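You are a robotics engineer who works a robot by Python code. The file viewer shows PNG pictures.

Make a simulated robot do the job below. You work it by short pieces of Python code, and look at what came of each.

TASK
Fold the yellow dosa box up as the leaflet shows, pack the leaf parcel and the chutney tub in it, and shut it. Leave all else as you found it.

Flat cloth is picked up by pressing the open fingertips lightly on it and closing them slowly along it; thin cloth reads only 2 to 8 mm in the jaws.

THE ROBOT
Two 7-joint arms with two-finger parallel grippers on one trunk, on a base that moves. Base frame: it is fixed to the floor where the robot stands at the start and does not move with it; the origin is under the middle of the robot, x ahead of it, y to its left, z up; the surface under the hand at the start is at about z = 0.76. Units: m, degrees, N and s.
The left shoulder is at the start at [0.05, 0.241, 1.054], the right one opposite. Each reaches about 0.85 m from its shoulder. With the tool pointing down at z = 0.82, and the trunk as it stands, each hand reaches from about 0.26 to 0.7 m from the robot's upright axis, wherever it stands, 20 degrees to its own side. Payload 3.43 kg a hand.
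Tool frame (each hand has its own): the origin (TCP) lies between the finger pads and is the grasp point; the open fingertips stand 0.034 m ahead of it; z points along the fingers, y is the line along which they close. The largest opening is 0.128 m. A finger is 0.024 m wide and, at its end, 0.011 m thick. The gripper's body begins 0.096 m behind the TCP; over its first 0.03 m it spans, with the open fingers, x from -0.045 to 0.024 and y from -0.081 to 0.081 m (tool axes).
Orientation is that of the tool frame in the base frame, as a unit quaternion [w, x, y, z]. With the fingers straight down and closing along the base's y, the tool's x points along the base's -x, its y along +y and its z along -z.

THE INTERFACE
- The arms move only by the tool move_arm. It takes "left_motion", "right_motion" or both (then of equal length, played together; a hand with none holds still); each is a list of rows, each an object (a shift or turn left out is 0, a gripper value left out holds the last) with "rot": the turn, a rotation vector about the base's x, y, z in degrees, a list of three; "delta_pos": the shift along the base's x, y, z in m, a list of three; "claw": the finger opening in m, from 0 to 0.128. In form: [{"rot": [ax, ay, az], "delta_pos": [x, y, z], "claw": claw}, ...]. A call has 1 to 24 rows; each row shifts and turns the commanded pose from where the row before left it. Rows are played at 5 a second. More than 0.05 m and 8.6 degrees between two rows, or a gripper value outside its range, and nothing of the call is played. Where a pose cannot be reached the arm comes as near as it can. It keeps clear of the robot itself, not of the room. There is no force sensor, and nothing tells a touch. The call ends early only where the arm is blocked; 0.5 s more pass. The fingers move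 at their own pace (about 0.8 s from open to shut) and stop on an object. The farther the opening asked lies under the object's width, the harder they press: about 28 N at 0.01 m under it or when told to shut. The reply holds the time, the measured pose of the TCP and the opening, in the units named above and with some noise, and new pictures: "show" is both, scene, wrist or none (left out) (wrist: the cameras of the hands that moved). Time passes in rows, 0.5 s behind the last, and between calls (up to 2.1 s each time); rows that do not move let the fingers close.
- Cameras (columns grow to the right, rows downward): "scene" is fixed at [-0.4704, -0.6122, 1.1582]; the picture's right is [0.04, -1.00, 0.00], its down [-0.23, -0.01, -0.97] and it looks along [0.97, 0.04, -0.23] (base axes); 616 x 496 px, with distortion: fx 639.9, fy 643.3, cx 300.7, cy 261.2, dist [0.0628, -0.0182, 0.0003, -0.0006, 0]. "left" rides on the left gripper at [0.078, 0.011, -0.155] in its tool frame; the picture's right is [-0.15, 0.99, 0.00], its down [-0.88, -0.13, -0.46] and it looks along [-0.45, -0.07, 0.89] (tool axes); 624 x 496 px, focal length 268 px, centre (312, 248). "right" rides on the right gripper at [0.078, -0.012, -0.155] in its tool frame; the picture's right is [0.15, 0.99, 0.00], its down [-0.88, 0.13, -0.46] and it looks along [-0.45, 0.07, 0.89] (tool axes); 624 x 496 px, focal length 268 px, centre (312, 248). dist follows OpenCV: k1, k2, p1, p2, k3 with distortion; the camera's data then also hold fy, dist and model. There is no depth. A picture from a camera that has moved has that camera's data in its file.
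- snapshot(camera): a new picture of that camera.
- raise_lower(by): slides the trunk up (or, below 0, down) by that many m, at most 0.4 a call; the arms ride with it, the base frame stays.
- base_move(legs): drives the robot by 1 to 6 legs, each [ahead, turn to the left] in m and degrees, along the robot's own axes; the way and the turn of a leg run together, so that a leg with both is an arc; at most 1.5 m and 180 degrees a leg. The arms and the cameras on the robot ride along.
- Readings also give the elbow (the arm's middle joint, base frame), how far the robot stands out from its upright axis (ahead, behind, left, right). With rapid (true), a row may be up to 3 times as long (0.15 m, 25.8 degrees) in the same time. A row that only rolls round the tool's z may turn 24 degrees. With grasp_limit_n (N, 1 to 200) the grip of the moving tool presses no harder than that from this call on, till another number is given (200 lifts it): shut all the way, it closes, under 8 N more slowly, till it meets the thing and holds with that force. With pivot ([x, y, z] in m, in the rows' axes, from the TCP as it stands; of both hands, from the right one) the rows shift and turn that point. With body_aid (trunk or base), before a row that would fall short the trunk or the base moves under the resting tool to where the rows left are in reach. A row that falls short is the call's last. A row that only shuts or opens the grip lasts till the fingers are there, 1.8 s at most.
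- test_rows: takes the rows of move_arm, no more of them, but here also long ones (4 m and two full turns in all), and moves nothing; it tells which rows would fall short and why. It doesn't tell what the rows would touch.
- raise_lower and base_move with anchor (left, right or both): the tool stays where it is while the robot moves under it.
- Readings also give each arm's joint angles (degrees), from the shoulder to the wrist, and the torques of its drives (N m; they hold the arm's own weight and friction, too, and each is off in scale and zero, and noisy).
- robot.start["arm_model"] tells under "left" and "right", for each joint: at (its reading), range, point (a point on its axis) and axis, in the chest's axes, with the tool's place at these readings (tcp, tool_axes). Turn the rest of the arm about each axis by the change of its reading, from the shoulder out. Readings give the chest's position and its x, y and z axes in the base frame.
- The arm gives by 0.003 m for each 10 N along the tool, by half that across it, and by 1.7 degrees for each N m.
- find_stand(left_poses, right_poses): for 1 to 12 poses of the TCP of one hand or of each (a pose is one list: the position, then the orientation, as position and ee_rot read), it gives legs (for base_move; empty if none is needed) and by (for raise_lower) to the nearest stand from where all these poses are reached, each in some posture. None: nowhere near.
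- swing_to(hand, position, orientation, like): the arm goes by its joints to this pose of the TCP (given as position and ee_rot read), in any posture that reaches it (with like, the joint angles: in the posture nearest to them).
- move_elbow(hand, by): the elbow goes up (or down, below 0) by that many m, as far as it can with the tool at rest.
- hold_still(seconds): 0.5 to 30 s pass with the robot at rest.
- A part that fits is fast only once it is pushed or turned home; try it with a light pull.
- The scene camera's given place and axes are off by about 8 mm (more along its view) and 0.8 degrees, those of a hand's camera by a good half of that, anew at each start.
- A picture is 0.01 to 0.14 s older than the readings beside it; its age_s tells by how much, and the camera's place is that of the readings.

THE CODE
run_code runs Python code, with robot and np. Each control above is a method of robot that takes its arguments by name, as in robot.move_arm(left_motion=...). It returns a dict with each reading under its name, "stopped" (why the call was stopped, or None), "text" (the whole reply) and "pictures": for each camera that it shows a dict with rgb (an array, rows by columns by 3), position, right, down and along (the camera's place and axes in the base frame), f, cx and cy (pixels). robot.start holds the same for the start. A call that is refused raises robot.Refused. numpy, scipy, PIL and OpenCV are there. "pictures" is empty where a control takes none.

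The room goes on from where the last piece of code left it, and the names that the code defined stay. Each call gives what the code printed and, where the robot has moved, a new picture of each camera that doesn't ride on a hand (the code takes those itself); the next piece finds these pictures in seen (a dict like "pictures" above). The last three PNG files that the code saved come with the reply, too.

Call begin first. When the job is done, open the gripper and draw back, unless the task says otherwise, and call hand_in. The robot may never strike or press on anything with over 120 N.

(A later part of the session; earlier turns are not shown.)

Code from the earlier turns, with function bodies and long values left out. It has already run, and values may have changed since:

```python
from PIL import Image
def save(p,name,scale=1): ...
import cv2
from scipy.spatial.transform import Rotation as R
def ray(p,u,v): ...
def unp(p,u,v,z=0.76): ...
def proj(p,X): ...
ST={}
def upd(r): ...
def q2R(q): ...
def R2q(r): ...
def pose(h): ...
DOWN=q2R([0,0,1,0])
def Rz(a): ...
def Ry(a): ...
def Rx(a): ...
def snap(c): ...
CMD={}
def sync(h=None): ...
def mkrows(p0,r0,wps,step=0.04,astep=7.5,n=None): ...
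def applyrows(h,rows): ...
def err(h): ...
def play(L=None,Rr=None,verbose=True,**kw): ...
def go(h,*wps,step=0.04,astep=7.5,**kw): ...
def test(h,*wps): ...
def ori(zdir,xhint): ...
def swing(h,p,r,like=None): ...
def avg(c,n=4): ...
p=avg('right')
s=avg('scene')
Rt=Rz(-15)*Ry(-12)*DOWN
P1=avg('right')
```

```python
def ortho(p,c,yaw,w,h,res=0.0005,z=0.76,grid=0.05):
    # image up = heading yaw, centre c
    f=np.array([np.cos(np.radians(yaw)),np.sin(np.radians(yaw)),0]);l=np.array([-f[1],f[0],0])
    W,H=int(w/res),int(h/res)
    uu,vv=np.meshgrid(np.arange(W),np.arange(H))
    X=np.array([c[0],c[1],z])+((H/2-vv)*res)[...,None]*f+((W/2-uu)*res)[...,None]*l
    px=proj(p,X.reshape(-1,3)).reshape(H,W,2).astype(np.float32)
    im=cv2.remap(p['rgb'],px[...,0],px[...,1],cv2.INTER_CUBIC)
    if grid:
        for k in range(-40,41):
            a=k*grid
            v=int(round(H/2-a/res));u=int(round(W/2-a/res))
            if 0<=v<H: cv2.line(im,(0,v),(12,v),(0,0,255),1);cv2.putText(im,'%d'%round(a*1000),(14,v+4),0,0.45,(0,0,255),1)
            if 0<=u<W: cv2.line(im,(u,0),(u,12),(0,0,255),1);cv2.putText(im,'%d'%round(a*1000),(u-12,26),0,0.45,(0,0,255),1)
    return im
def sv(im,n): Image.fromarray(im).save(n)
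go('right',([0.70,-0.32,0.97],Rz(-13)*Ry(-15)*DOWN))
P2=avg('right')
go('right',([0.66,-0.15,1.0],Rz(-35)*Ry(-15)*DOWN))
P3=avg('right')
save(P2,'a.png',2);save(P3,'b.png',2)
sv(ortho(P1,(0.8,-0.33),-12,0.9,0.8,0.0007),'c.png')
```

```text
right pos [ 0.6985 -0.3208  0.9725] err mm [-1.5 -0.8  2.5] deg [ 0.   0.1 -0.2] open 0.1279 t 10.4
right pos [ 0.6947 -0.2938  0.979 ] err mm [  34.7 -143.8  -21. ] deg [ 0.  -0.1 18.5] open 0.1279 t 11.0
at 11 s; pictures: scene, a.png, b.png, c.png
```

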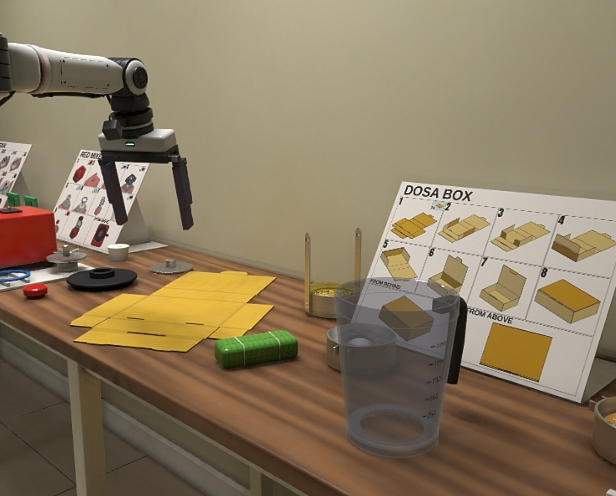

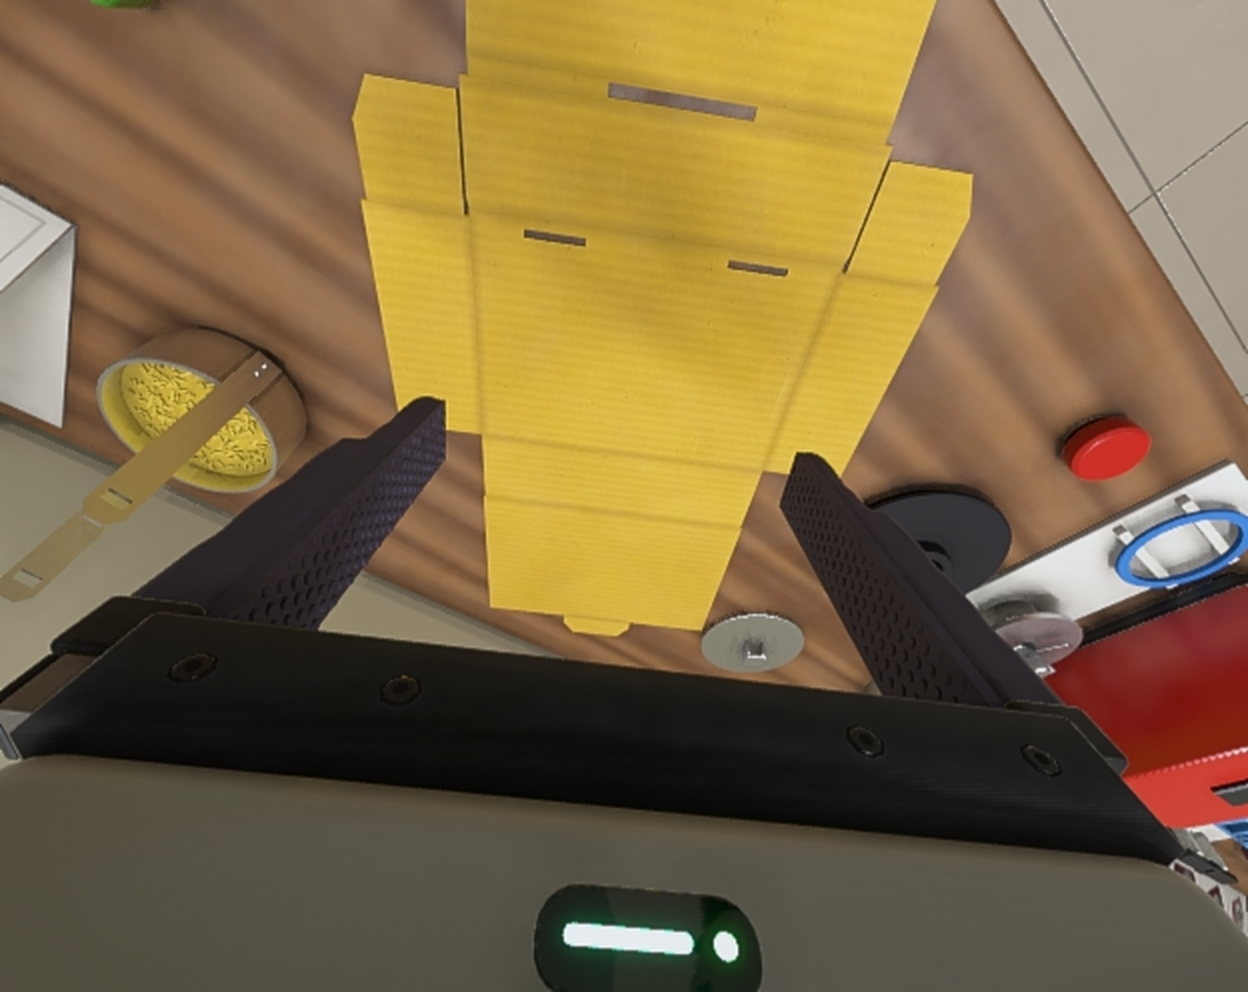

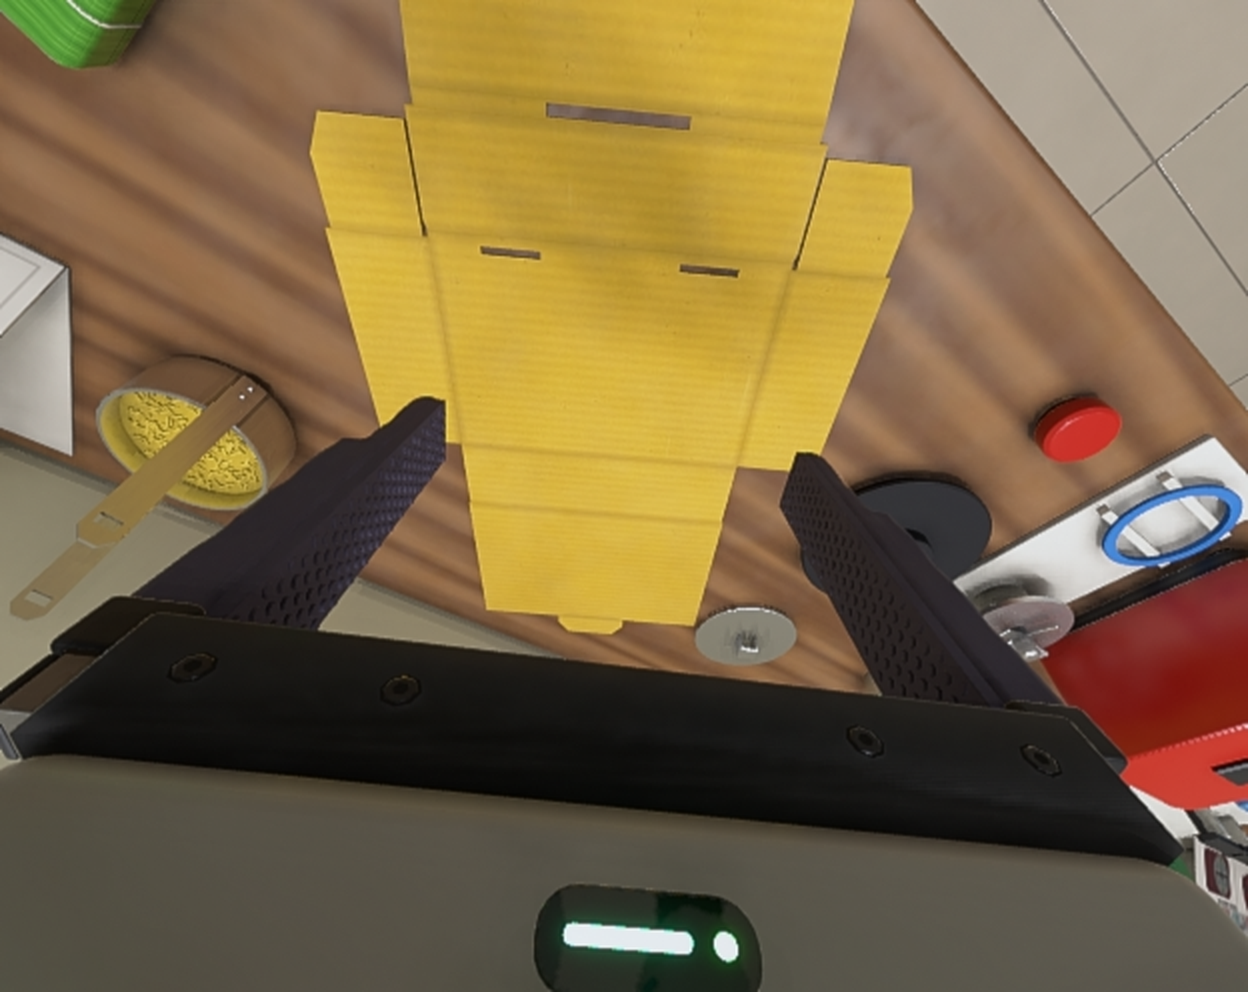

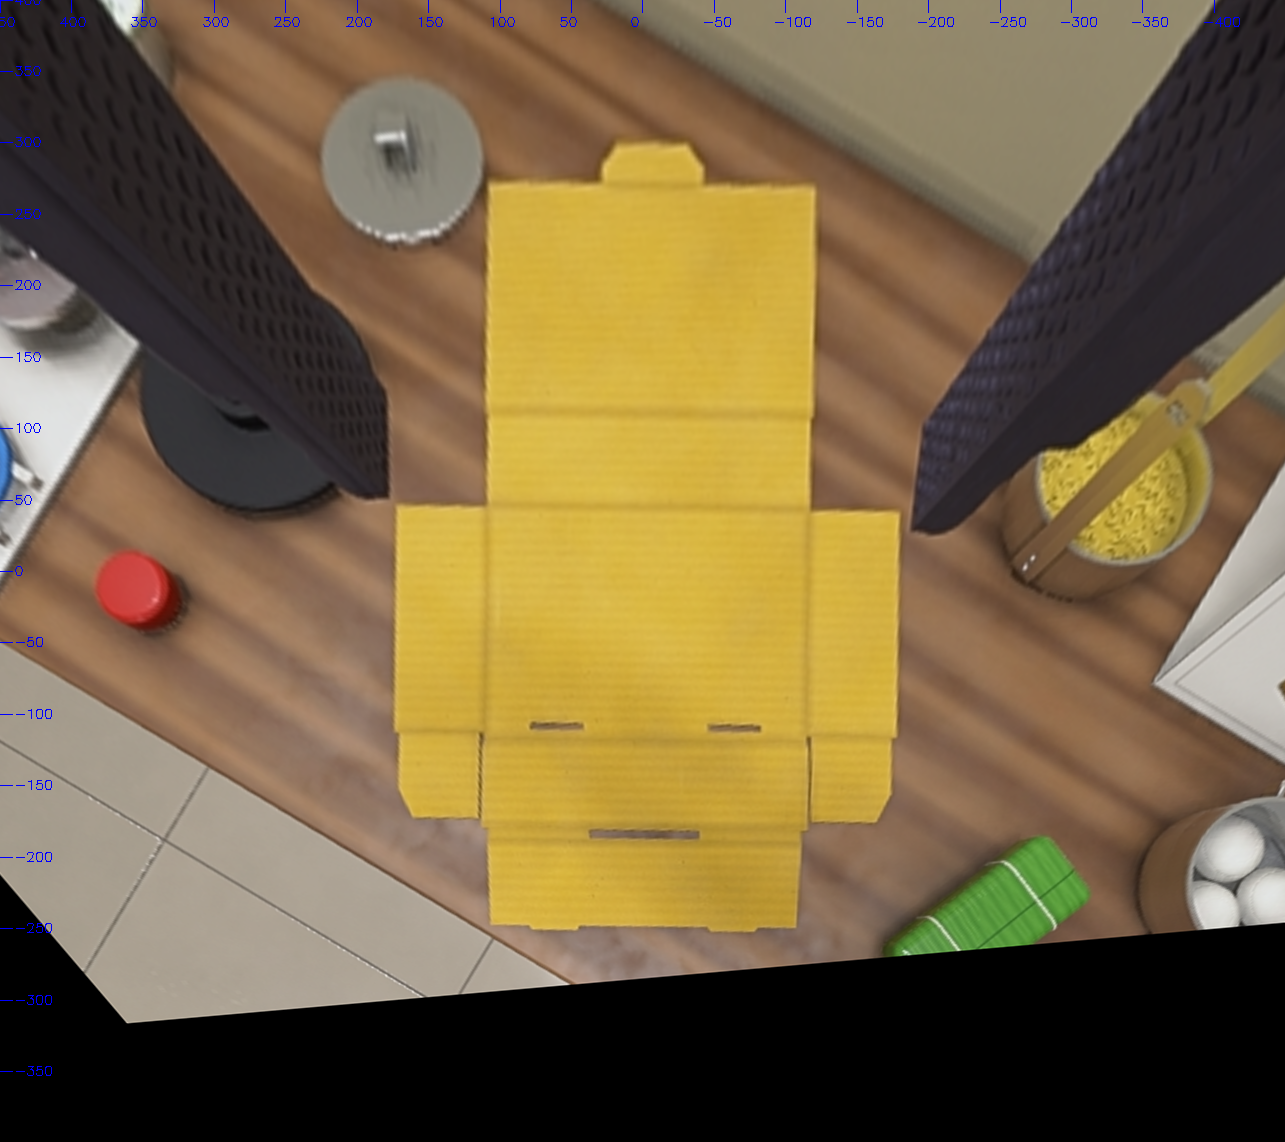

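```python
import time,datetime
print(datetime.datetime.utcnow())
LAST={}
def upd(r):
    for k,v in r.items():
        if k not in('pictures','text'): ST[k]=v
    LAST['text']=r.get('text','')
    return r
def extra(t): return ' | '.join(l for l in t.split('\n') if not any(l.startswith(k) for k in('time_s','left_','right_','trunk travel','robot x','stands out','chest ')))
def play(L=None,Rr=None,verbose=True,**kw):
    n=max(len(L or []),len(Rr or []))
    if L and Rr:
        L=L+[{'delta_pos':[0,0,0]}]*(n-len(L)); Rr=Rr+[{'delta_pos':[0,0,0]}]*(n-len(Rr))
    ok=True
    for i in range(0,n,24):
        a={}
        if L: a['left_motion']=L[i:i+24]
        if Rr: a['right_motion']=Rr[i:i+24]
        r=upd(robot.move_arm(**a,**kw))
        if L: applyrows('left',L[i:i+24])
        if Rr: applyrows('right',Rr[i:i+24])
        ex=extra(r['text'])
        if ex.strip(): print('NOTE:',ex[:700])
        bad=bool(r['stopped']) or any(m and (np.linalg.norm(err(h)[0])>12 or np.linalg.norm(err(h)[1])>4) for h,m in(('left',L),('right',Rr))) or 'short' in ex
        if bad:
            ok=False
            for h,m in(('left',L),('right',Rr)):
                if m: print('BAD',h,err(h),r['stopped'],ST[h+'_joint angles']); sync(h)
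            break
    if verbose:
        for h,m in(('left',L),('right',Rr)):
            if m:
                e=err(h); print(h,'pos',np.array(ST[h+'_position']),'err mm',e[0].round(1),'deg',e[1].round(1),'open',ST[h+'_opening'],'t',ST['time_s'])
    if not ok: raise RuntimeError('move fell short')
    return ok
upd(robot.hold_still(seconds=0.5));sync()
print(ST['right_joint angles'],ST['right_elbow'],ST['chest position'])
go('right',([0.42,-0.30,1.10],DOWN))
go('left',([0.42,0.30,1.10],DOWN))
print(LAST['text'])
```

```text
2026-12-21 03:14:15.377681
[90.0, -16.5, 90.5, 40.2, 91.7, 74.8, 172.4] [0.3512, -0.1752, 1.2062] [0.0015, 0.0004, 1.2086]
NOTE: right hand out of reach, approached as far as the arm can: row 1 (row 1: the arm would meet the robot's body; short by 0.022 m and 2.0 degrees) | right joints allow a turn about the tool's z of: [0.0, -340.0]
BAD right (array([ 259.2,    6.3, -115. ]), array([ -1.9594, -14.0614, -15.5598])) None [91.0, -20.0, 90.8, 47.9, 92.0, 76.3, 167.3]
right pos [ 0.6792 -0.2937  0.985 ] err mm [0. 0. 0.] deg [0. 0. 0.] open 0.1279 t 12.1
Traceback (most recent call last):
  File "code9", line 39, in <module>
    go('right',([0.42,-0.30,1.10],DOWN))
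    ~~^^^^^^^^^^^^^^^^^^^^^^^^^^^^^^^^^^
  File "code4", line 51, in go
    return play(**({'L':rows} if h=='left' else {'Rr':rows}),**kw)
  File "code9", line 35, in play
    if not ok: raise RuntimeError('move fell short')
               ^^^^^^^^^^^^^^^^^^^^^^^^^^^^^^^^^^^^^
RuntimeError: move fell short
at 12 s; pictures: scene
```

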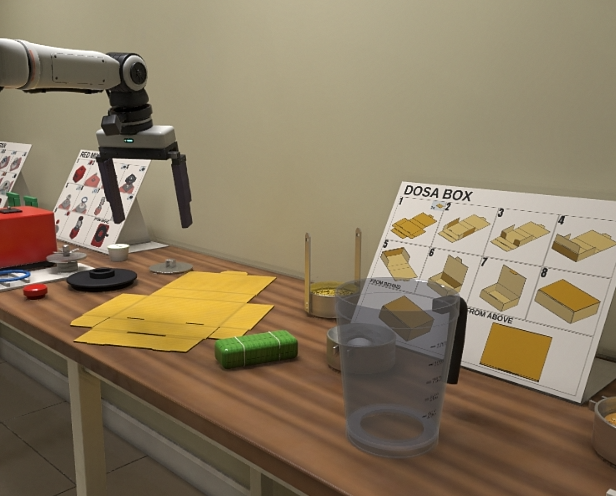

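```python
from scipy.optimize import least_squares
AM=robot.start['arm_model']
def fk(h,q,allp=False):
    m=AM[h];Rm=np.eye(3);t=np.zeros(3);pts=[]
    for i in range(7):
        a=np.array(m['axis'][i]);a=a/np.linalg.norm(a);p=np.array(m['point'][i])
        pts.append(Rm@p+t)
        Ri=R.from_rotvec(a*np.radians(q[i]-m['at'][i])).as_matrix()
        t=Rm@(p-Ri@p)+t;Rm=Rm@Ri
    P=Rm@np.array(m['tcp'])+t;O=Rm@np.array(m['tool_axes']).T
    return (P,O,np.array(pts)) if allp else (P,O)
def chest(): return np.array(ST['chest position']),np.array(ST['chest axes']).T
def ik(h,p,r,q0,ch=None,w=0.002):
    c,A=ch or chest();pl=A.T@(np.array(p)-c);Rl=A.T@r.as_matrix()
    lo,hi=np.array(AM[h]['range']).T
    def f(q):
        P,O=fk(h,q);return np.r_[(P-pl)*1000,R.from_matrix(O@Rl.T).as_rotvec(degrees=True)*3,w*(q-q0)]
    s=least_squares(f,np.clip(q0,lo+1,hi-1),bounds=(lo,hi))
    P,O,pts=fk(h,s.x,True)
    return s.x,np.linalg.norm(s.fun[:6]),pts[3]
for h in('left','right'):
    P,O=fk(h,ST[h+'_joint angles']);c,A=chest();print(h,c+A@P,ST[h+'_position'],ST[h+'_joint angles'])
rng=np.random.default_rng(0)
for h,s in(('right',-1),('left',1)):
  for yaw in (180,90,-90,0):
    sols=[]
    for i in range(14):
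        lo,hi=np.array(AM[h]['range']).T
        q,e,el=ik(h,[0.45,0.25*s,1.08],Rz(yaw)*DOWN,rng.uniform(lo,hi))
        if e<1 and el[1]*s>0.3: sols.append((q.round(0),el.round(2)))
    print(h,yaw)
    for x in sols[:4]: print('   ',*x)
```

```text
left [0.4194 0.3354 1.1439] [0.4195, 0.3358, 1.1434] [103.3, 61.9, -74.9, 101.1, -77.7, 114.8, -137.2]
right [ 0.6786 -0.2932  0.9852] [0.6792, -0.2937, 0.985] [91.0, -20.0, 90.8, 47.9, 92.0, 76.3, 167.3]
right 180
    [ 145.   34. -147.  102.  -49.   69.   37.] [ 0.21 -0.41  0.21]
    [-55. 132.  64. 102. -68.  87.  48.] [ 0.24 -0.46  0.12]
    [  83.   47.  -60.  102.   90. -115. -126.] [ 0.27 -0.46 -0.02]
    [104.  51. -89. 102. -79. 100.  52.] [ 0.25 -0.47  0.05]
right 90
    [  83.   47.  -60.  102.   90. -115.  -36.] [ 0.27 -0.46 -0.02]
    [ 145.   34. -147.  102.  -49.   69.  127.] [ 0.21 -0.41  0.21]
    [-66. 129.  79. 102. 106. -94. -39.] [ 0.25 -0.47  0.08]
    [-37. 143.  37. 102. -52.  71. 129.] [ 0.22 -0.42  0.19]
right -90
    [-66. 129.  79. 102. 106. -94. 141.] [ 0.25 -0.47  0.08]
    [-50. 134.  56. 102. -64.  83. -44.] [ 0.23 -0.45  0.14]
    [  83.   47.  -60.  102.   90. -115.  144.] [ 0.27 -0.46 -0.02]
    [  89.   49.  -69.  102.   94. -110.  144.] [ 0.27 -0.46  0.  ]
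right 0
    [ 138.   41. -135.  102.  122.  -76.   42.] [ 0.22 -0.44  0.17]
    [  83.   47.  -60.  102.  -90.  115. -126.] [ 0.27 -0.46 -0.02]
    [ 145.   34. -147.  102.  -49.   69. -143.] [ 0.21 -0.41  0.21]
    [  83.   47.  -60.  102.   90. -115.   54.] [ 0.27 -0.46 -0.02]
left 180
    [-34. 147.  31. 102. -47.  67.  35.] [0.21 0.4  0.21]
    [ 87.  49. -65. 102. -87. 112.  53.] [ 0.27  0.46 -0.  ]
    [ -42.  138.   45.  102.  122.  -76. -137.] [0.22 0.44 0.17]
    [ 145.   35. -147.  102.  -49.   69.   37.] [0.21 0.41 0.2 ]
left 90
    [  83.   47.  -60.  102.   90. -115.  144.] [ 0.27  0.46 -0.02]
    [ 98.  51. -80. 102. -82. 104. -37.] [0.26 0.47 0.03]
    [ 145.   35. -147.  102.  -49.   69.  -53.] [0.21 0.41 0.2 ]
    [ 122.   49. -113.  102.  -69.   88.  -41.] [0.24 0.46 0.11]
left -90
    [-34. 147.  31. 102. -47.  67. 125.] [0.21 0.4  0.21]
    [ 129.   47. -122.  102.  115.  -84.  -43.] [0.23 0.46 0.13]
    [111.  51. -98. 102. -75.  96. 141.] [0.25 0.47 0.07]
    [-34. 147.  31. 102. -47.  67. 125.] [0.21 0.4  0.21]
left 0
    [ 106.   51.  -92.  102.  -78.   99. -128.] [0.25 0.47 0.06]
    [  83.   47.  -60.  102.   90. -115.   54.] [ 0.27  0.46 -0.02]
    [  83.   47.  -60.  102.  -90.  115. -126.] [ 0.27  0.46 -0.02]
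    [-34. 147.  31. 102. 133. -67.  35.] [0.21 0.4  0.21]
at 12 s; pictures: none, as the robot has not moved
```

```python
p,r=CMD['right']
go('right',(p+[0,-0.04,0.15],r))
print(ST['right_joint angles'])
q,e,el=ik('right',[0.45,-0.25,1.12],DOWN,np.array([111,51,-98,102,-75,96,-128.]));print(q,e,el)
try: swing('right',[0.45,-0.25,1.12],DOWN,like=q.tolist())
except robot.Refused as ex: print(ex)
```

```text
NOTE: right joints allow a turn about the tool's z of: [0.0, -340.0]
right pos [ 0.679  -0.3311  1.1311] err mm [-0.2  2.6 -3.9] deg [-0.1  0.  -0. ] open 0.1279 t 13.4
[104.1, -8.8, 87.4, 32.3, 88.4, 90.3, 171.6]
[ 114.7221   49.453   -95.8004   98.8912  -72.0496  100.3273 -129.7434] 1.3286734703410699e-05 [ 0.2477 -0.4639  0.0887]
right swing (array([-0.2,  1.1, -1.4]), array([-0.1146,  0.2292, -0.1146])) [112.5, 49.4, -91.9, 98.6, -73.1, 102.7, -129.1] [0.2517, -0.4611, 1.2818]
at 25 s; pictures: scene
```

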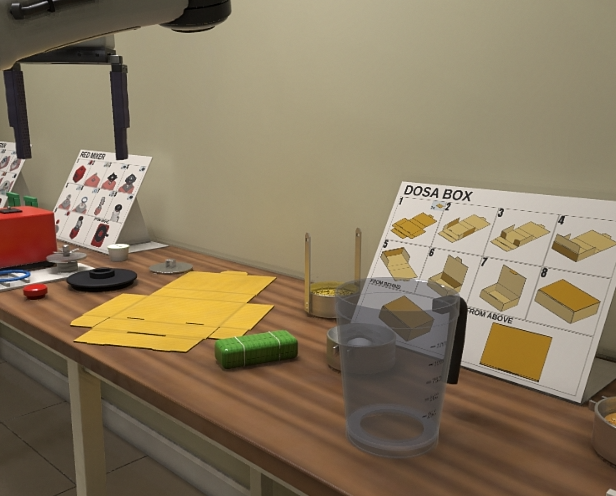

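```python
r=upd(robot.base_move(legs=[[0,17.6],[0.322,0],[0,-60.3]]));print(r['text']);sync()
```

```text
time_s: 30.9
left_position: [0.8501, 0.0449, 1.144]
left_ee_rot: [0.0, 0.377, 0.926, 0.0]
left_opening: 0.1279
left_joint angles: [103.1, 61.3, -73.7, 100.6, -77.7, 115.8, -136.9]
left_joint torques: [12.33, -1.87, 6.1, -1.11, 0.09, -0.05, 0.1]
left_elbow: [0.8173, 0.3118, 1.2445]
right_position: [0.4632, -0.3944, 1.1209]
right_ee_rot: [-0.001, 0.378, 0.926, -0.001]
right_opening: 0.1279
right_joint angles: [112.4, 49.4, -91.8, 98.7, -73.1, 102.7, -129.0]
right_joint torques: [8.84, -2.84, 6.62, -1.36, 0.0, 0.15, -0.03]
right_elbow: [0.1733, -0.4092, 1.283]
trunk travel left (down, up): [-0.373, 0.028]
robot x, y, heading: [0.3157, 0.101, -44.5]
stands out: [0.497, 0.28, 0.571, 0.527]
chest position: [0.3159, 0.0995, 1.2026]
chest axes: [[0.7149, -0.6992, 0.0], [0.6992, 0.7149, -0.0003], [0.0002, 0.0002, 1.0]]
at 31 s; pictures: scene
```

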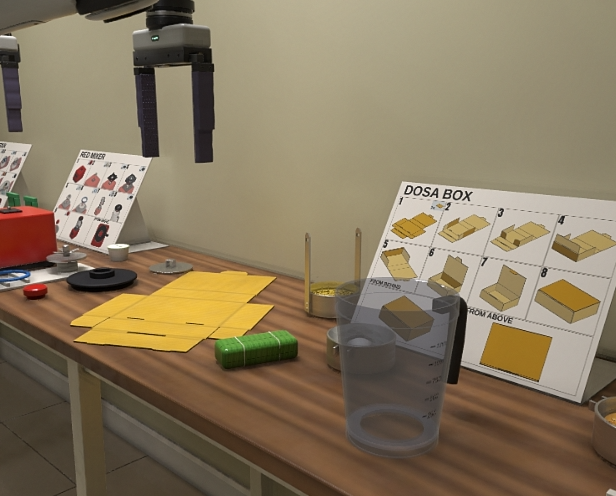

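```python
HD=-42.7
RT=Rz(HD)
def W(n,t,z): return RT.apply([n,t,z])
def Tb(p): return RT.inv().apply(p)
def O(yaw=0,pitch=0,roll=0):
    # tool down, camera toward robot at yaw 0; then leaned: pitch>0 fingers point away (+n), roll>0 fingers point to the left (+t)
    return RT*Rx(roll)*Ry(-pitch)*Rz(yaw)*DOWN
def view(h,n=3):
    ps=[];pp=[];qq=[]
    for i in range(n):
        ps.append(snap(h));a,b=pose(h);pp.append(a);qq.append(b)
    p=dict(ps[-1]);p['rgb']=np.mean([q['rgb'].astype(float) for q in ps],0).round().astype(np.uint8)
    for k in('position','right','down','along'): p[k]=np.mean([q[k] for q in ps],0)
    p['tcp']=np.mean(pp,0);p['R']=R.concatenate(qq).mean();p['h']=h
    return p
print(Tb(CMD['left'][0]),Tb(CMD['right'][0]),Tb(ST['chest position']))
go('left',(W(0.58,0.66,1.12),O(0)))
VS=[]
for (n,t,z,o) in [(0.70,0.22,1.05,O(0,10)),(0.72,0.2,0.95,O(20,10)),(0.75,0.22,1.0,O(-45,0)),(0.76,0.3,1.02,O(-90,0)),(0.74,0.3,1.05,O(-140,0)),(0.72,0.28,1.05,O(-180,15))]:
    go('right',(W(n,t,z),o)) if np.degrees((o*CMD['right'][1].inv()).magnitude())<170 else None
    robot.hold_still(seconds=0.5)
    VS.append(view('right'))
sv(np.vstack([np.hstack([v['rgb'] for v in VS[:3]]),np.hstack([v['rgb'] for v in VS[3:6]])]),'a.png')
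```

```text
[0.5943 0.6095 1.144 ] [0.6079 0.0243 1.1209] [0.1647 0.2874 1.2026]
NOTE: left joints allow a turn about the tool's z of: [30.0, -310.0]
left pos [0.8739 0.0908 1.1205] err mm [ 0.1 -0.9  0.5] deg [-0.1 -0.1 -0. ] open 0.1279 t 31.8
NOTE: right joints allow a turn about the tool's z of: [290.0, -50.0]
right pos [ 0.6615 -0.3127  1.0483] err mm [-2.1  0.3 -1.7] deg [ 0.   0.1 -0.2] open 0.1279 t 33.5
NOTE: right joints allow a turn about the tool's z of: [310.0, -30.0]
right pos [ 0.6632 -0.3419  0.948 ] err mm [-1.6 -0.6 -2. ] deg [ 0.  -0.2  0. ] open 0.1279 t 35.0
NOTE: right joints allow a turn about the tool's z of: [270.0, -80.0]
right pos [ 0.6997 -0.3454  0.9994] err mm [-0.7  1.5 -0.6] deg [-0.1 -0.1 -0.2] open 0.1279 t 37.7
NOTE: right joints allow a turn about the tool's z of: [220.0, -110.0]
right pos [ 0.7605 -0.2933  1.0192] err mm [-1.5  1.6 -0.8] deg [-0.  -0.   0.8] open 0.1279 t 39.8
NOTE: right joints allow a turn about the tool's z of: [170.0, -170.0]
right pos [ 0.7447 -0.2829  1.0494] err mm [-2.6 -1.5 -0.6] deg [-0.1 -0.1  0.8] open 0.1279 t 42.0
NOTE: right joints allow a turn about the tool's z of: [110.0, -230.0]
right pos [ 0.7157 -0.2835  1.0501] err mm [-3.3 -1.   0.1] deg [-0.1 -0.1  1. ] open 0.1279 t 44.0
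at 44 s; pictures: scene, a.png
```

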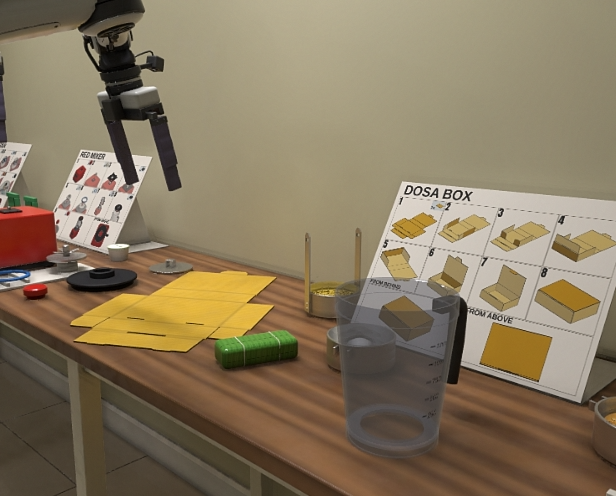

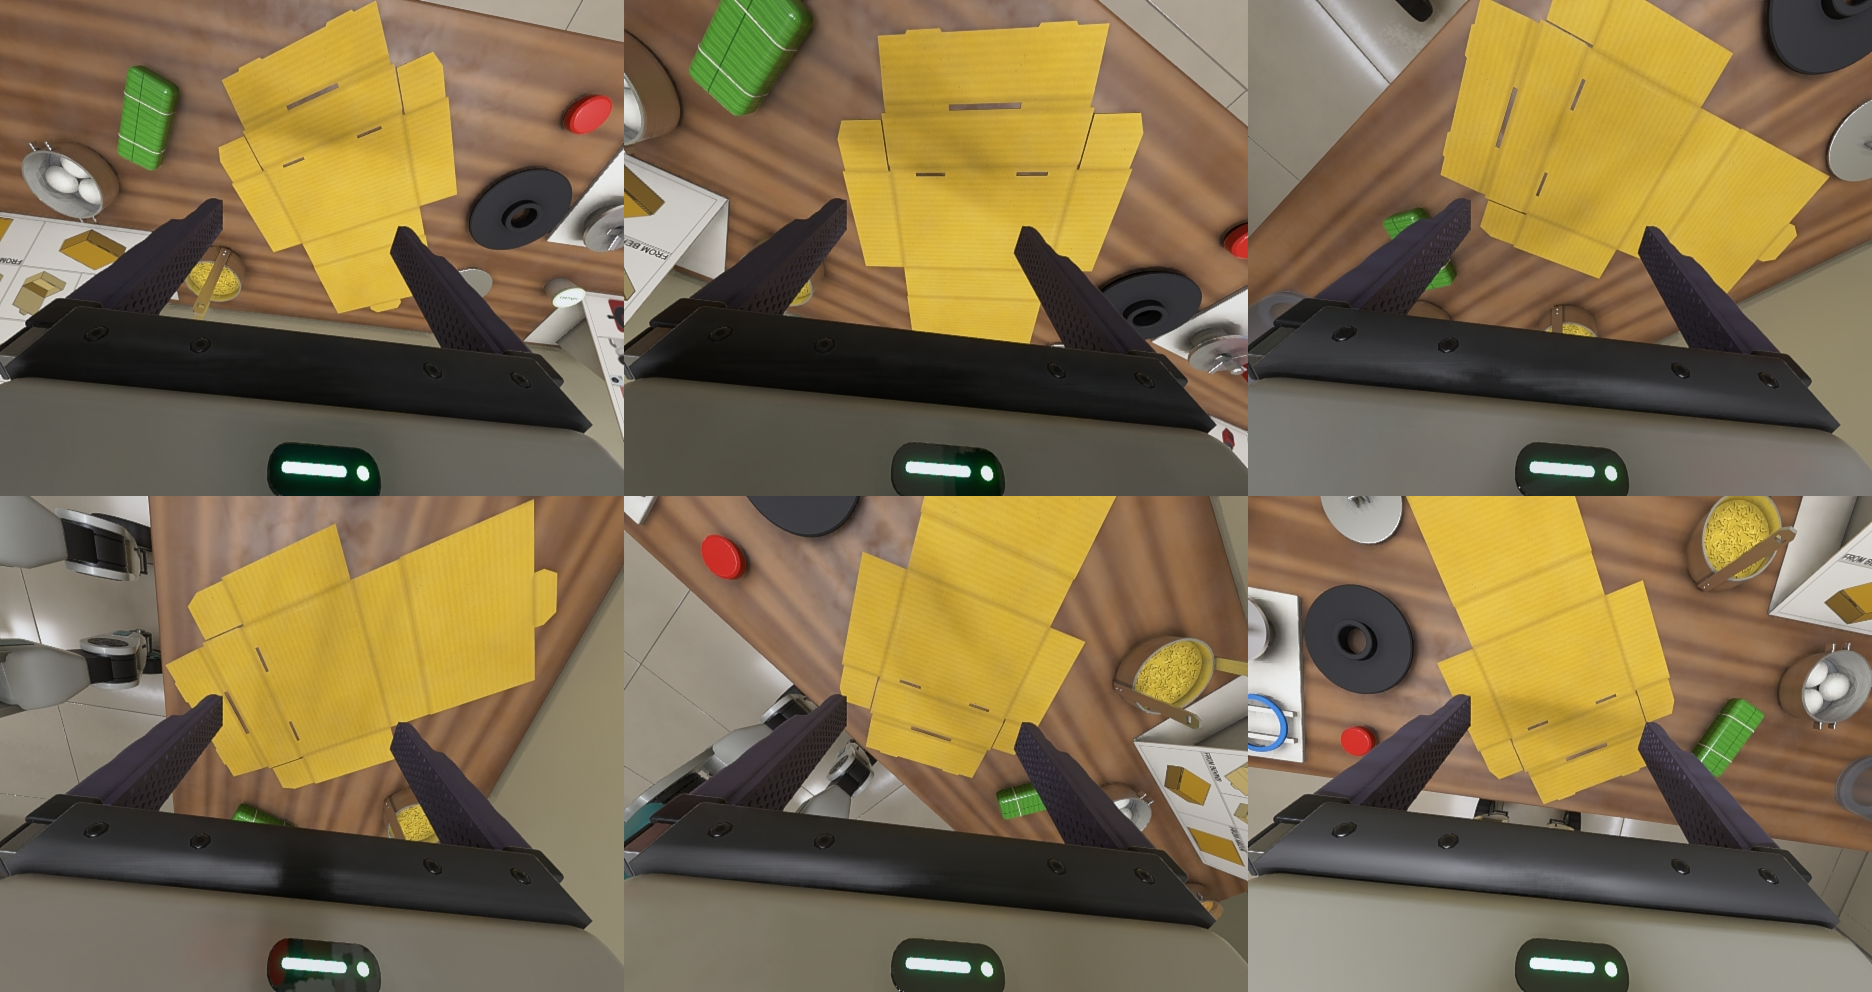

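```python
def extra(t): return ' | '.join(l for l in t.split('\n') if not any(l.startswith(k) for k in('time_s','left_','right_','trunk travel','robot x','stands out','chest ','left joints allow','right joints allow')))
for (n,t,z,o) in [(0.68,0.22,0.87,O(-150,0)),(0.76,0.28,0.86,O(-70,0))]:
    go('right',(W(n,t,z),o));robot.hold_still(seconds=0.5);VS.append(view('right'))
go('right',(W(0.62,0.15,1.08),O(-90)),(W(0.55,-0.05,1.08),O(-90)))
for (n,t,z,o) in [(0.70,0.34,1.05,O(0,10)),(0.72,0.3,0.95,O(35,10)),(0.76,0.28,1.02,O(90,0)),(0.74,0.3,1.05,O(140,0)),(0.72,0.28,1.05,O(190,15)),(0.68,0.22,0.87,O(200,0)),(0.76,0.28,0.86,O(110,0))]:
    go('left',(W(n,t,z),o));robot.hold_still(seconds=0.5);VS.append(view('left'))
sv(np.vstack([np.hstack([v['rgb'] for v in VS[k:k+3]]) for k in(6,9,12)]),'a.png')
```

```text
right pos [ 0.6471 -0.302   0.8668] err mm [-1.8 -2.5 -3.2] deg [-0.1  0.   1. ] open 0.1279 t 46.0
right pos [ 0.7467 -0.3103  0.8589] err mm [-1.7 -0.7 -1.1] deg [0.1 0.2 0.9] open 0.1279 t 49.2
right pos [ 0.3636 -0.4112  1.0777] err mm [-6.7 -1.5 -2.3] deg [-0.2 -0.1  1.2] open 0.1279 t 53.0
left pos [ 0.7433 -0.2244  1.0514] err mm [-1.7  0.4  1.4] deg [ 0.  -0.1  0.1] open 0.1279 t 55.4
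left pos [ 0.7299 -0.267   0.9488] err mm [-2.7  0.8 -1.2] deg [-0.1 -0.  -0.2] open 0.1279 t 57.4
left pos [ 0.7493 -0.311   1.0201] err mm [ 0.9 -1.4  0.1] deg [0.1 0.3 0.1] open 0.1279 t 59.9
left pos [ 0.7464 -0.2812  1.0494] err mm [-0.9  0.2 -0.6] deg [-0.2  0.1  0.1] open 0.1279 t 62.1
left pos [ 0.7183 -0.2827  1.0491] err mm [-0.7 -0.2 -0.9] deg [ 0.1 -0.   0.2] open 0.1279 t 64.4
left pos [ 0.6484 -0.3022  0.8687] err mm [-0.5 -2.7 -1.3] deg [-0.1  0.  -0.4] open 0.1279 t 66.4
left pos [ 0.7485 -0.3093  0.8592] err mm [ 0.1  0.3 -0.8] deg [ 0.2 -0.1 -0.1] open 0.1279 t 69.9
at 70 s; pictures: scene, a.png
```

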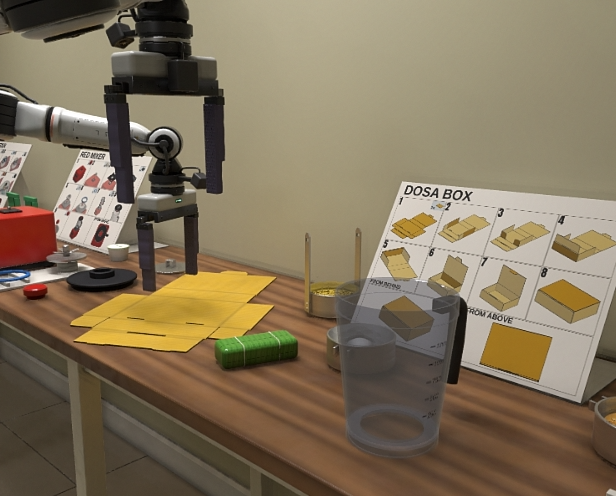

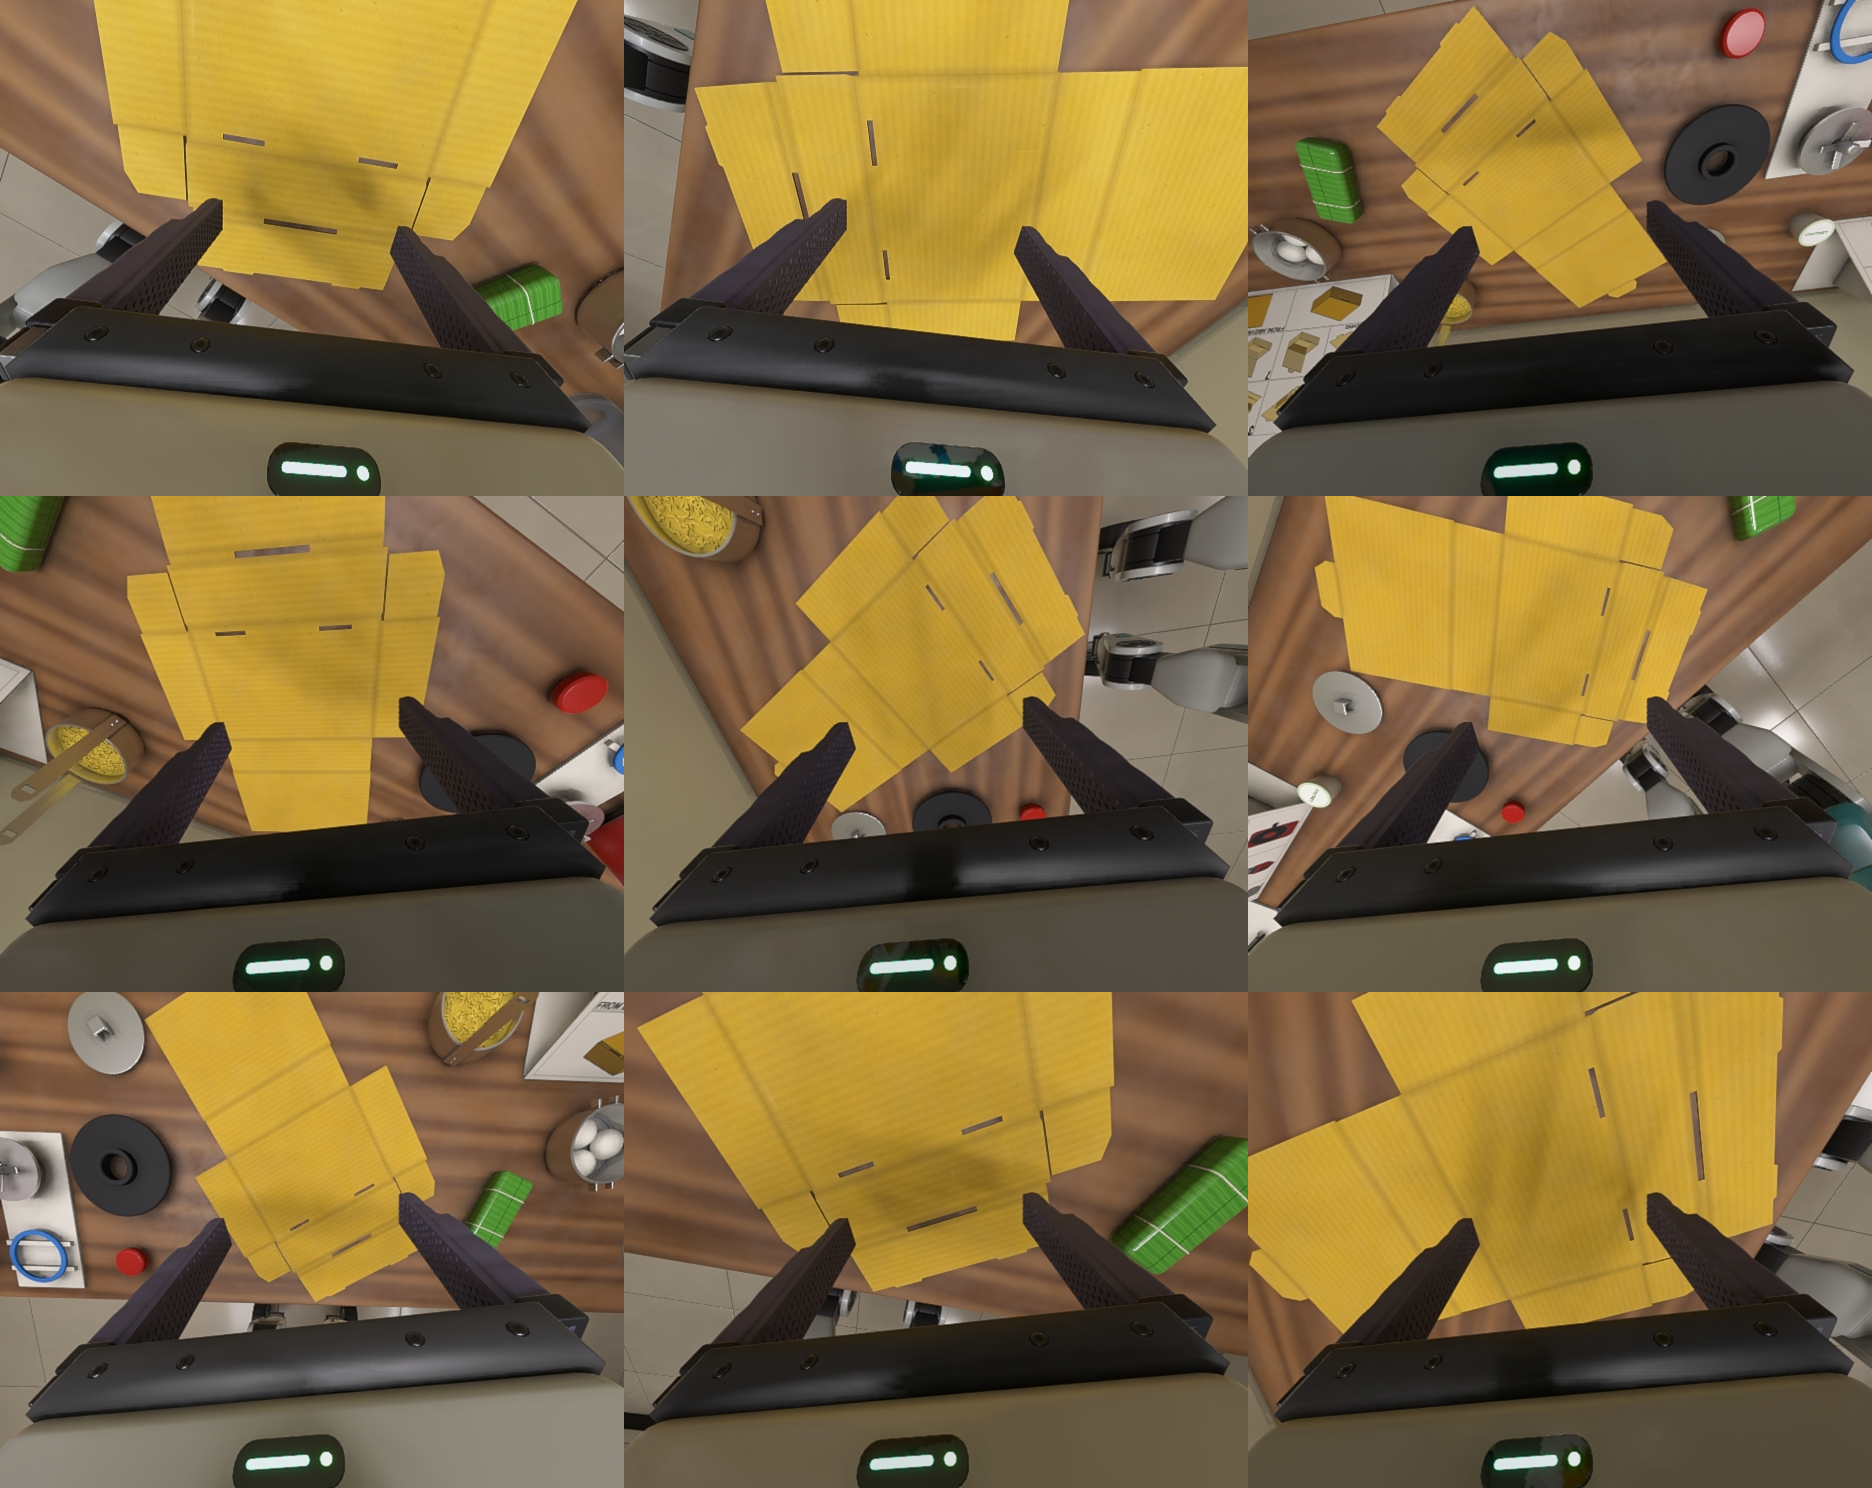

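```python
from scipy.ndimage import map_coordinates,gaussian_filter
CAL={'left':np.zeros(6),'right':np.zeros(6),'scene':np.zeros(6)}
def cal(p,c=None):
    h=p.get('h','scene')
    c=CAL[h] if c is None else c
    M=np.c_[p['right'],p['down'],p['along']];u,s,vt=np.linalg.svd(M);M=u@vt
    M2=M@R.from_rotvec(c[3:],degrees=True).as_matrix()
    q=dict(p);q['position']=np.array(p['position'])+M@c[:3]/1000;q['right'],q['down'],q['along']=M2.T
    return q
D0=dict(wo=176,wb=80,bw=112,lw=114,le=306,te=336,tw=36,eo=173,ee=-139,iw=108,ie=-214,s0=-76,s1=-71,sa=44,sb=81,t0=-152,t1=-146,ts=38,tab=-217)
def segs(d):
    S=[]
    for s in(1,-1):
        L=[((-75,d['wo']),(75,d['wo']),(0,1)),((d['wb'],120),(d['wb'],170),(1,0)),((88,d['bw']),(140,d['bw']),(0,1)),((152,d['lw']),(300,d['lw']),(0,1)),
           ((d['le'],44),(d['le'],108),(1,0)),((d['te'],0),(d['te'],20),(1,0)),((310,d['tw']),(318,d['tw']),(0,1)),((-112,d['eo']),(-86,d['eo']),(0,1)),((d['ee'],120),(d['ee'],158),(-1,0)),
           ((-208,d['iw']),(-158,d['iw']),(0,1)),((d['ie'],0),(d['ie'],38),(-1,0)),((d['ie'],86),(d['ie'],104),(-1,0)),((d['tab'],52),(d['tab'],74),(-1,0)),
           ((d['s0'],50),(d['s0'],76),(1,0)),((d['s1'],50),(d['s1'],76),(-1,0)),((d['t0'],0),(d['t0'],33),(1,0)),((d['t1'],0),(d['t1'],33),(-1,0)),
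           ((-73.6,d['sa']),(-73.4,d['sa']),(0,1)),((-73.6,d['sb']),(-73.4,d['sb']),(0,-1)),((-149.5,d['ts']),(-148.5,d['ts']),(0,-1))]
        for a,b,n in L: S.append(((a[0],a[1]*s),(b[0],b[1]*s),(n[0],n[1]*s)))
    return S
NS=[max(1,int(np.hypot(a[0]-b[0],a[1]-b[1])/6)) for a,b,n in segs(D0)]
def samples(d):
    P=[];N=[]
    for (a,b,n),k in zip(segs(d),NS):
        for t in (np.arange(k)+.5)/k: P.append(np.array(a)*(1-t)+np.array(b)*t);N.append(n)
    return np.array(P),np.array(N,float)
def b2w(B,P):
    P=np.atleast_2d(P).astype(float)
    if P.shape[1]==2: P=np.c_[P,np.zeros(len(P))]
    return Rz(B[2]).apply(P/1000)+[B[0],B[1],B[3]]
def yel(p):
    if 'yel' not in p:
        im=p['rgb'].astype(float);p['yel']=gaussian_filter(im[...,1]+0.3*im[...,0]-1.0*im[...,2],0.6)
    return p['yel']
def findedges(p,B,d,rng_px,c=None):
    P,N=samples(d);q=cal(p,c);a=proj(q,b2w(B,P));b=proj(q,b2w(B,P+N));tg=proj(q,b2w(B,P+N[:,::-1]))-a
    tg/=np.linalg.norm(tg,axis=1)[:,None];n=np.c_[-tg[:,1],tg[:,0]];n*=np.sign(((b-a)*n).sum(1))[:,None]
    s=np.arange(-rng_px,rng_px+.01,0.25);Y=yel(p);out=[]
    front=(b2w(B,P)-q['position'])@q['along']>0.05
    for i in range(len(P)):
        if not front[i] or not(8<a[i,0]<Y.shape[1]-8 and 8<a[i,1]<Y.shape[0]-8): continue
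        xy=a[i]+s[:,None]*n[i];v=map_coordinates(Y,[xy[:,1],xy[:,0]],order=3,prefilter=False,mode='nearest');g=-np.gradient(v)*4
        k=g.argmax()
        if g[k]<18 or k in(0,len(s)-1): continue
        e=xy[k]+0.25*n[i]*0.5*(g[k-1]-g[k+1])/(g[k-1]-2*g[k]+g[k+1])
        o=(e+1.5*n[i]).round().astype(int).clip(0,[Y.shape[1]-1,Y.shape[0]-1]);col=p['rgb'][o[1],o[0]].astype(int)
        if col[0]<75 and p.get('h'): continue
        out.append((i,*e,*n[i]))
    return np.array(out).reshape(-1,5)
B=np.array([0.765,-0.326,-12.7,0.76]);D=dict(D0);keys=list(D0)
for it,rg in enumerate([9,6,3,2,2]):
    E=[findedges(p,B,D,rg) for p in VS]
    def f(x):
        d=dict(zip(keys,x[16:]));P,N=samples(d);Bx=x[:4]*[.001,.001,1,.001];res=[]
        for p,e in zip(VS,E):
            q=cal(p,x[4:10] if p['h']=='left' else x[10:16]);a=proj(q,b2w(Bx,P[e[:,0].astype(int)]));res.append(((a-e[:,1:3])*e[:,3:]).sum(1))
        return np.r_[np.concatenate(res),x[4:16]/np.array([4,4,4,.5,.5,.5]*2),(x[16:]-np.array([D0[k] for k in keys]))*(0.2 if it>1 else 5)]
    x0=np.r_[B*[1000,1000,1,1000],CAL['left'],CAL['right'],[D[k] for k in keys]]
    s=least_squares(f,x0,loss='soft_l1',f_scale=0.7);x=s.x
    B=x[:4]*[.001,.001,1,.001];CAL['left']=x[4:10];CAL['right']=x[10:16];D=dict(zip(keys,x[16:]))
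    print(it,B,np.median(np.abs(s.fun)),len(s.fun),CAL['left'].round(2),CAL['right'].round(2))
print({k:round(float(v),1) for k,v in D.items()})
```

```text
0 [  0.7645  -0.323  -12.5778   0.7639] 0.40032236986489544 2848 [-0.29  0.48  0.37  0.25  0.16  0.04] [ 4.18 -0.13  0.48  0.05 -0.21 -0.16]
1 [  0.7646  -0.3231 -12.5887   0.7637] 0.4006060627591731 2867 [-0.37  0.28  0.49  0.24  0.16  0.05] [ 4.19 -0.31  0.57  0.03 -0.22 -0.14]
2 [  0.7641  -0.323  -12.5982   0.7631] 0.3831517805488545 2865 [-0.41 -0.76  2.42  0.2   0.16  0.07] [ 4.22 -0.96  2.74  0.04 -0.21 -0.12]
3 [  0.7643  -0.323  -12.6035   0.7635] 0.37345652592376455 2837 [-0.9  -0.22  1.88  0.23  0.21  0.09] [ 4.22 -0.68  2.28  0.04 -0.21 -0.12]
4 [  0.7642  -0.323  -12.6137   0.7636] 0.3707549479894075 2832 [-1.13 -0.09  1.73  0.23  0.24  0.11] [ 4.23 -0.61  2.18  0.05 -0.22 -0.11]
{'wo': 173.7, 'wb': 77.5, 'bw': 111.2, 'lw': 112.8, 'le': 300.6, 'te': 328.3, 'tw': 34.0, 'eo': 170.4, 'ee': -137.8, 'iw': 107.5, 'ie': -211.5, 's0': -75.8, 's1': -71.1, 'sa': 43.1, 'sb': 79.7, 't0': -150.7, 't1': -144.6, 'ts': 38.0, 'tab': -214.4}
at 70 s; pictures: none, as the robot has not moved
```

```python
def meas(h,n=3):
    P=[];Q=[];T=[]
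    for i in range(n):
        upd(robot.hold_still(seconds=0.5)) if i==0 else snap(h)
        a,b=pose(h);P.append(a);Q.append(b);T.append(ST[h+'_joint torques'])
    return np.mean(P,0),R.concatenate(Q).mean(),np.mean(T,0)
def jac(h,q):
    P,Om=fk(h,q);J=np.zeros((6,7))
    for i in range(7):
        dq=np.array(q,float);dq[i]+=0.01;P2,O2=fk(h,dq);J[:3,i]=(P2-P)/np.radians(.01);J[3:,i]=R.from_matrix(O2@Om.T).as_rotvec()/np.radians(.01)
    return J
def force(h,dT):
    J=jac(h,ST[h+'_joint angles'])[:3];c,A=chest();return Tb(A@np.linalg.lstsq(J.T,-dT,rcond=None)[0])
c=np.array([B[0],B[1],0.81])
go('left',(c,O(120),0.11))
p0,_,T0=meas('left')
for z in [0.804,0.802,0.800,0.799,0.798,0.797,0.796,0.795]:
    go('left',([c[0],c[1],z],None),verbose=False)
    p,r,T=meas('left');F=force('left',T-T0);print(z,p,round((p[2]-z)*1000,2),F.round(1),T.round(2))
    if (p[2]-z)-(p0[2]-0.81)>0.0025: break
```

```text
NOTE: left hand out of reach, approached as far as the arm can: row 1 (row 1: the arm is stretched; short by 0.007 m and 1.0 degrees)
BAD left (array([-10.1294,   8.114 ,  33.2   ]), array([ 0.3224, -0.0359, -6.5178])) None [77.5, -17.0, -94.4, 10.4, -91.7, 78.2, -36.8]
left pos [ 0.7541 -0.3149  0.8432] err mm [0. 0. 0.] deg [0. 0. 0.] open 0.1101 t 71.2
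Traceback (most recent call last):
  File "code16", line 16, in <module>
    go('left',(c,O(120),0.11))
    ~~^^^^^^^^^^^^^^^^^^^^^^^^
  File "code4", line 51, in go
    return play(**({'L':rows} if h=='left' else {'Rr':rows}),**kw)
  File "code9", line 35, in play
    if not ok: raise RuntimeError('move fell short')
               ^^^^^^^^^^^^^^^^^^^^^^^^^^^^^^^^^^^^^
RuntimeError: move fell short
at 71 s; pictures: scene
```

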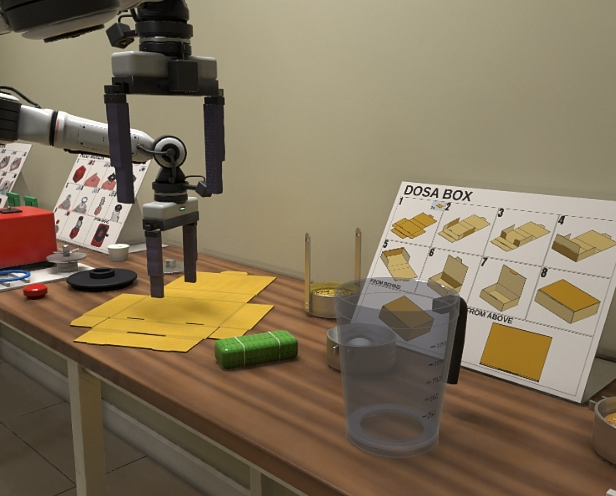

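```python
go('left',(W(0.66,0.3,1.02),O(120)))
upd(robot.raise_lower(by=-0.11))
upd(robot.base_move(legs=[[0.06,1.8]]));print(LAST['text']);sync()
print(Tb(ST['chest position']),Tb(CMD['left'][0]),Tb(CMD['right'][0]))
```

```text
left pos [ 0.6877 -0.2277  1.0174] err mm [-0.8 -0.6 -2.6] deg [-0.5 -0.1 -0.1] open 0.1101 t 73.2
time_s: 76.4
left_position: [0.7407, -0.2572, 0.9069]
left_ee_rot: [-0.003, -0.637, 0.771, -0.001]
left_opening: 0.1101
left_joint angles: [90.5, 13.1, -82.1, 79.6, -91.0, 97.7, 8.1]
left_joint torques: [18.79, -0.77, 6.33, -0.37, 0.05, -0.03, 0.09]
left_elbow: [0.8195, 0.0334, 1.1005]
right_position: [0.4242, -0.4488, 0.9677]
right_ee_rot: [0.002, 0.905, 0.426, -0.002]
right_opening: 0.1279
right_joint angles: [114.9, 69.0, -98.8, 113.6, -76.2, 99.9, -47.7]
right_joint torques: [7.02, -3.73, 6.67, -0.98, 0.02, 0.05, -0.07]
right_elbow: [0.1298, -0.4413, 1.1468]
trunk travel left (down, up): [-0.268, 0.133]
robot x, y, heading: [0.3581, 0.0558, -42.7]
stands out: [0.562, 0.28, 0.355, 0.588]
chest position: [0.3579, 0.0579, 1.0972]
chest axes: [[0.7379, -0.6749, -0.0004], [0.6749, 0.7379, 0.0], [0.0003, -0.0002, 1.0]]
[0.2238 0.2853 1.0972] [0.7188 0.3133 0.9069] [ 0.6161 -0.0422  0.9677]
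at 76 s; pictures: scene
```

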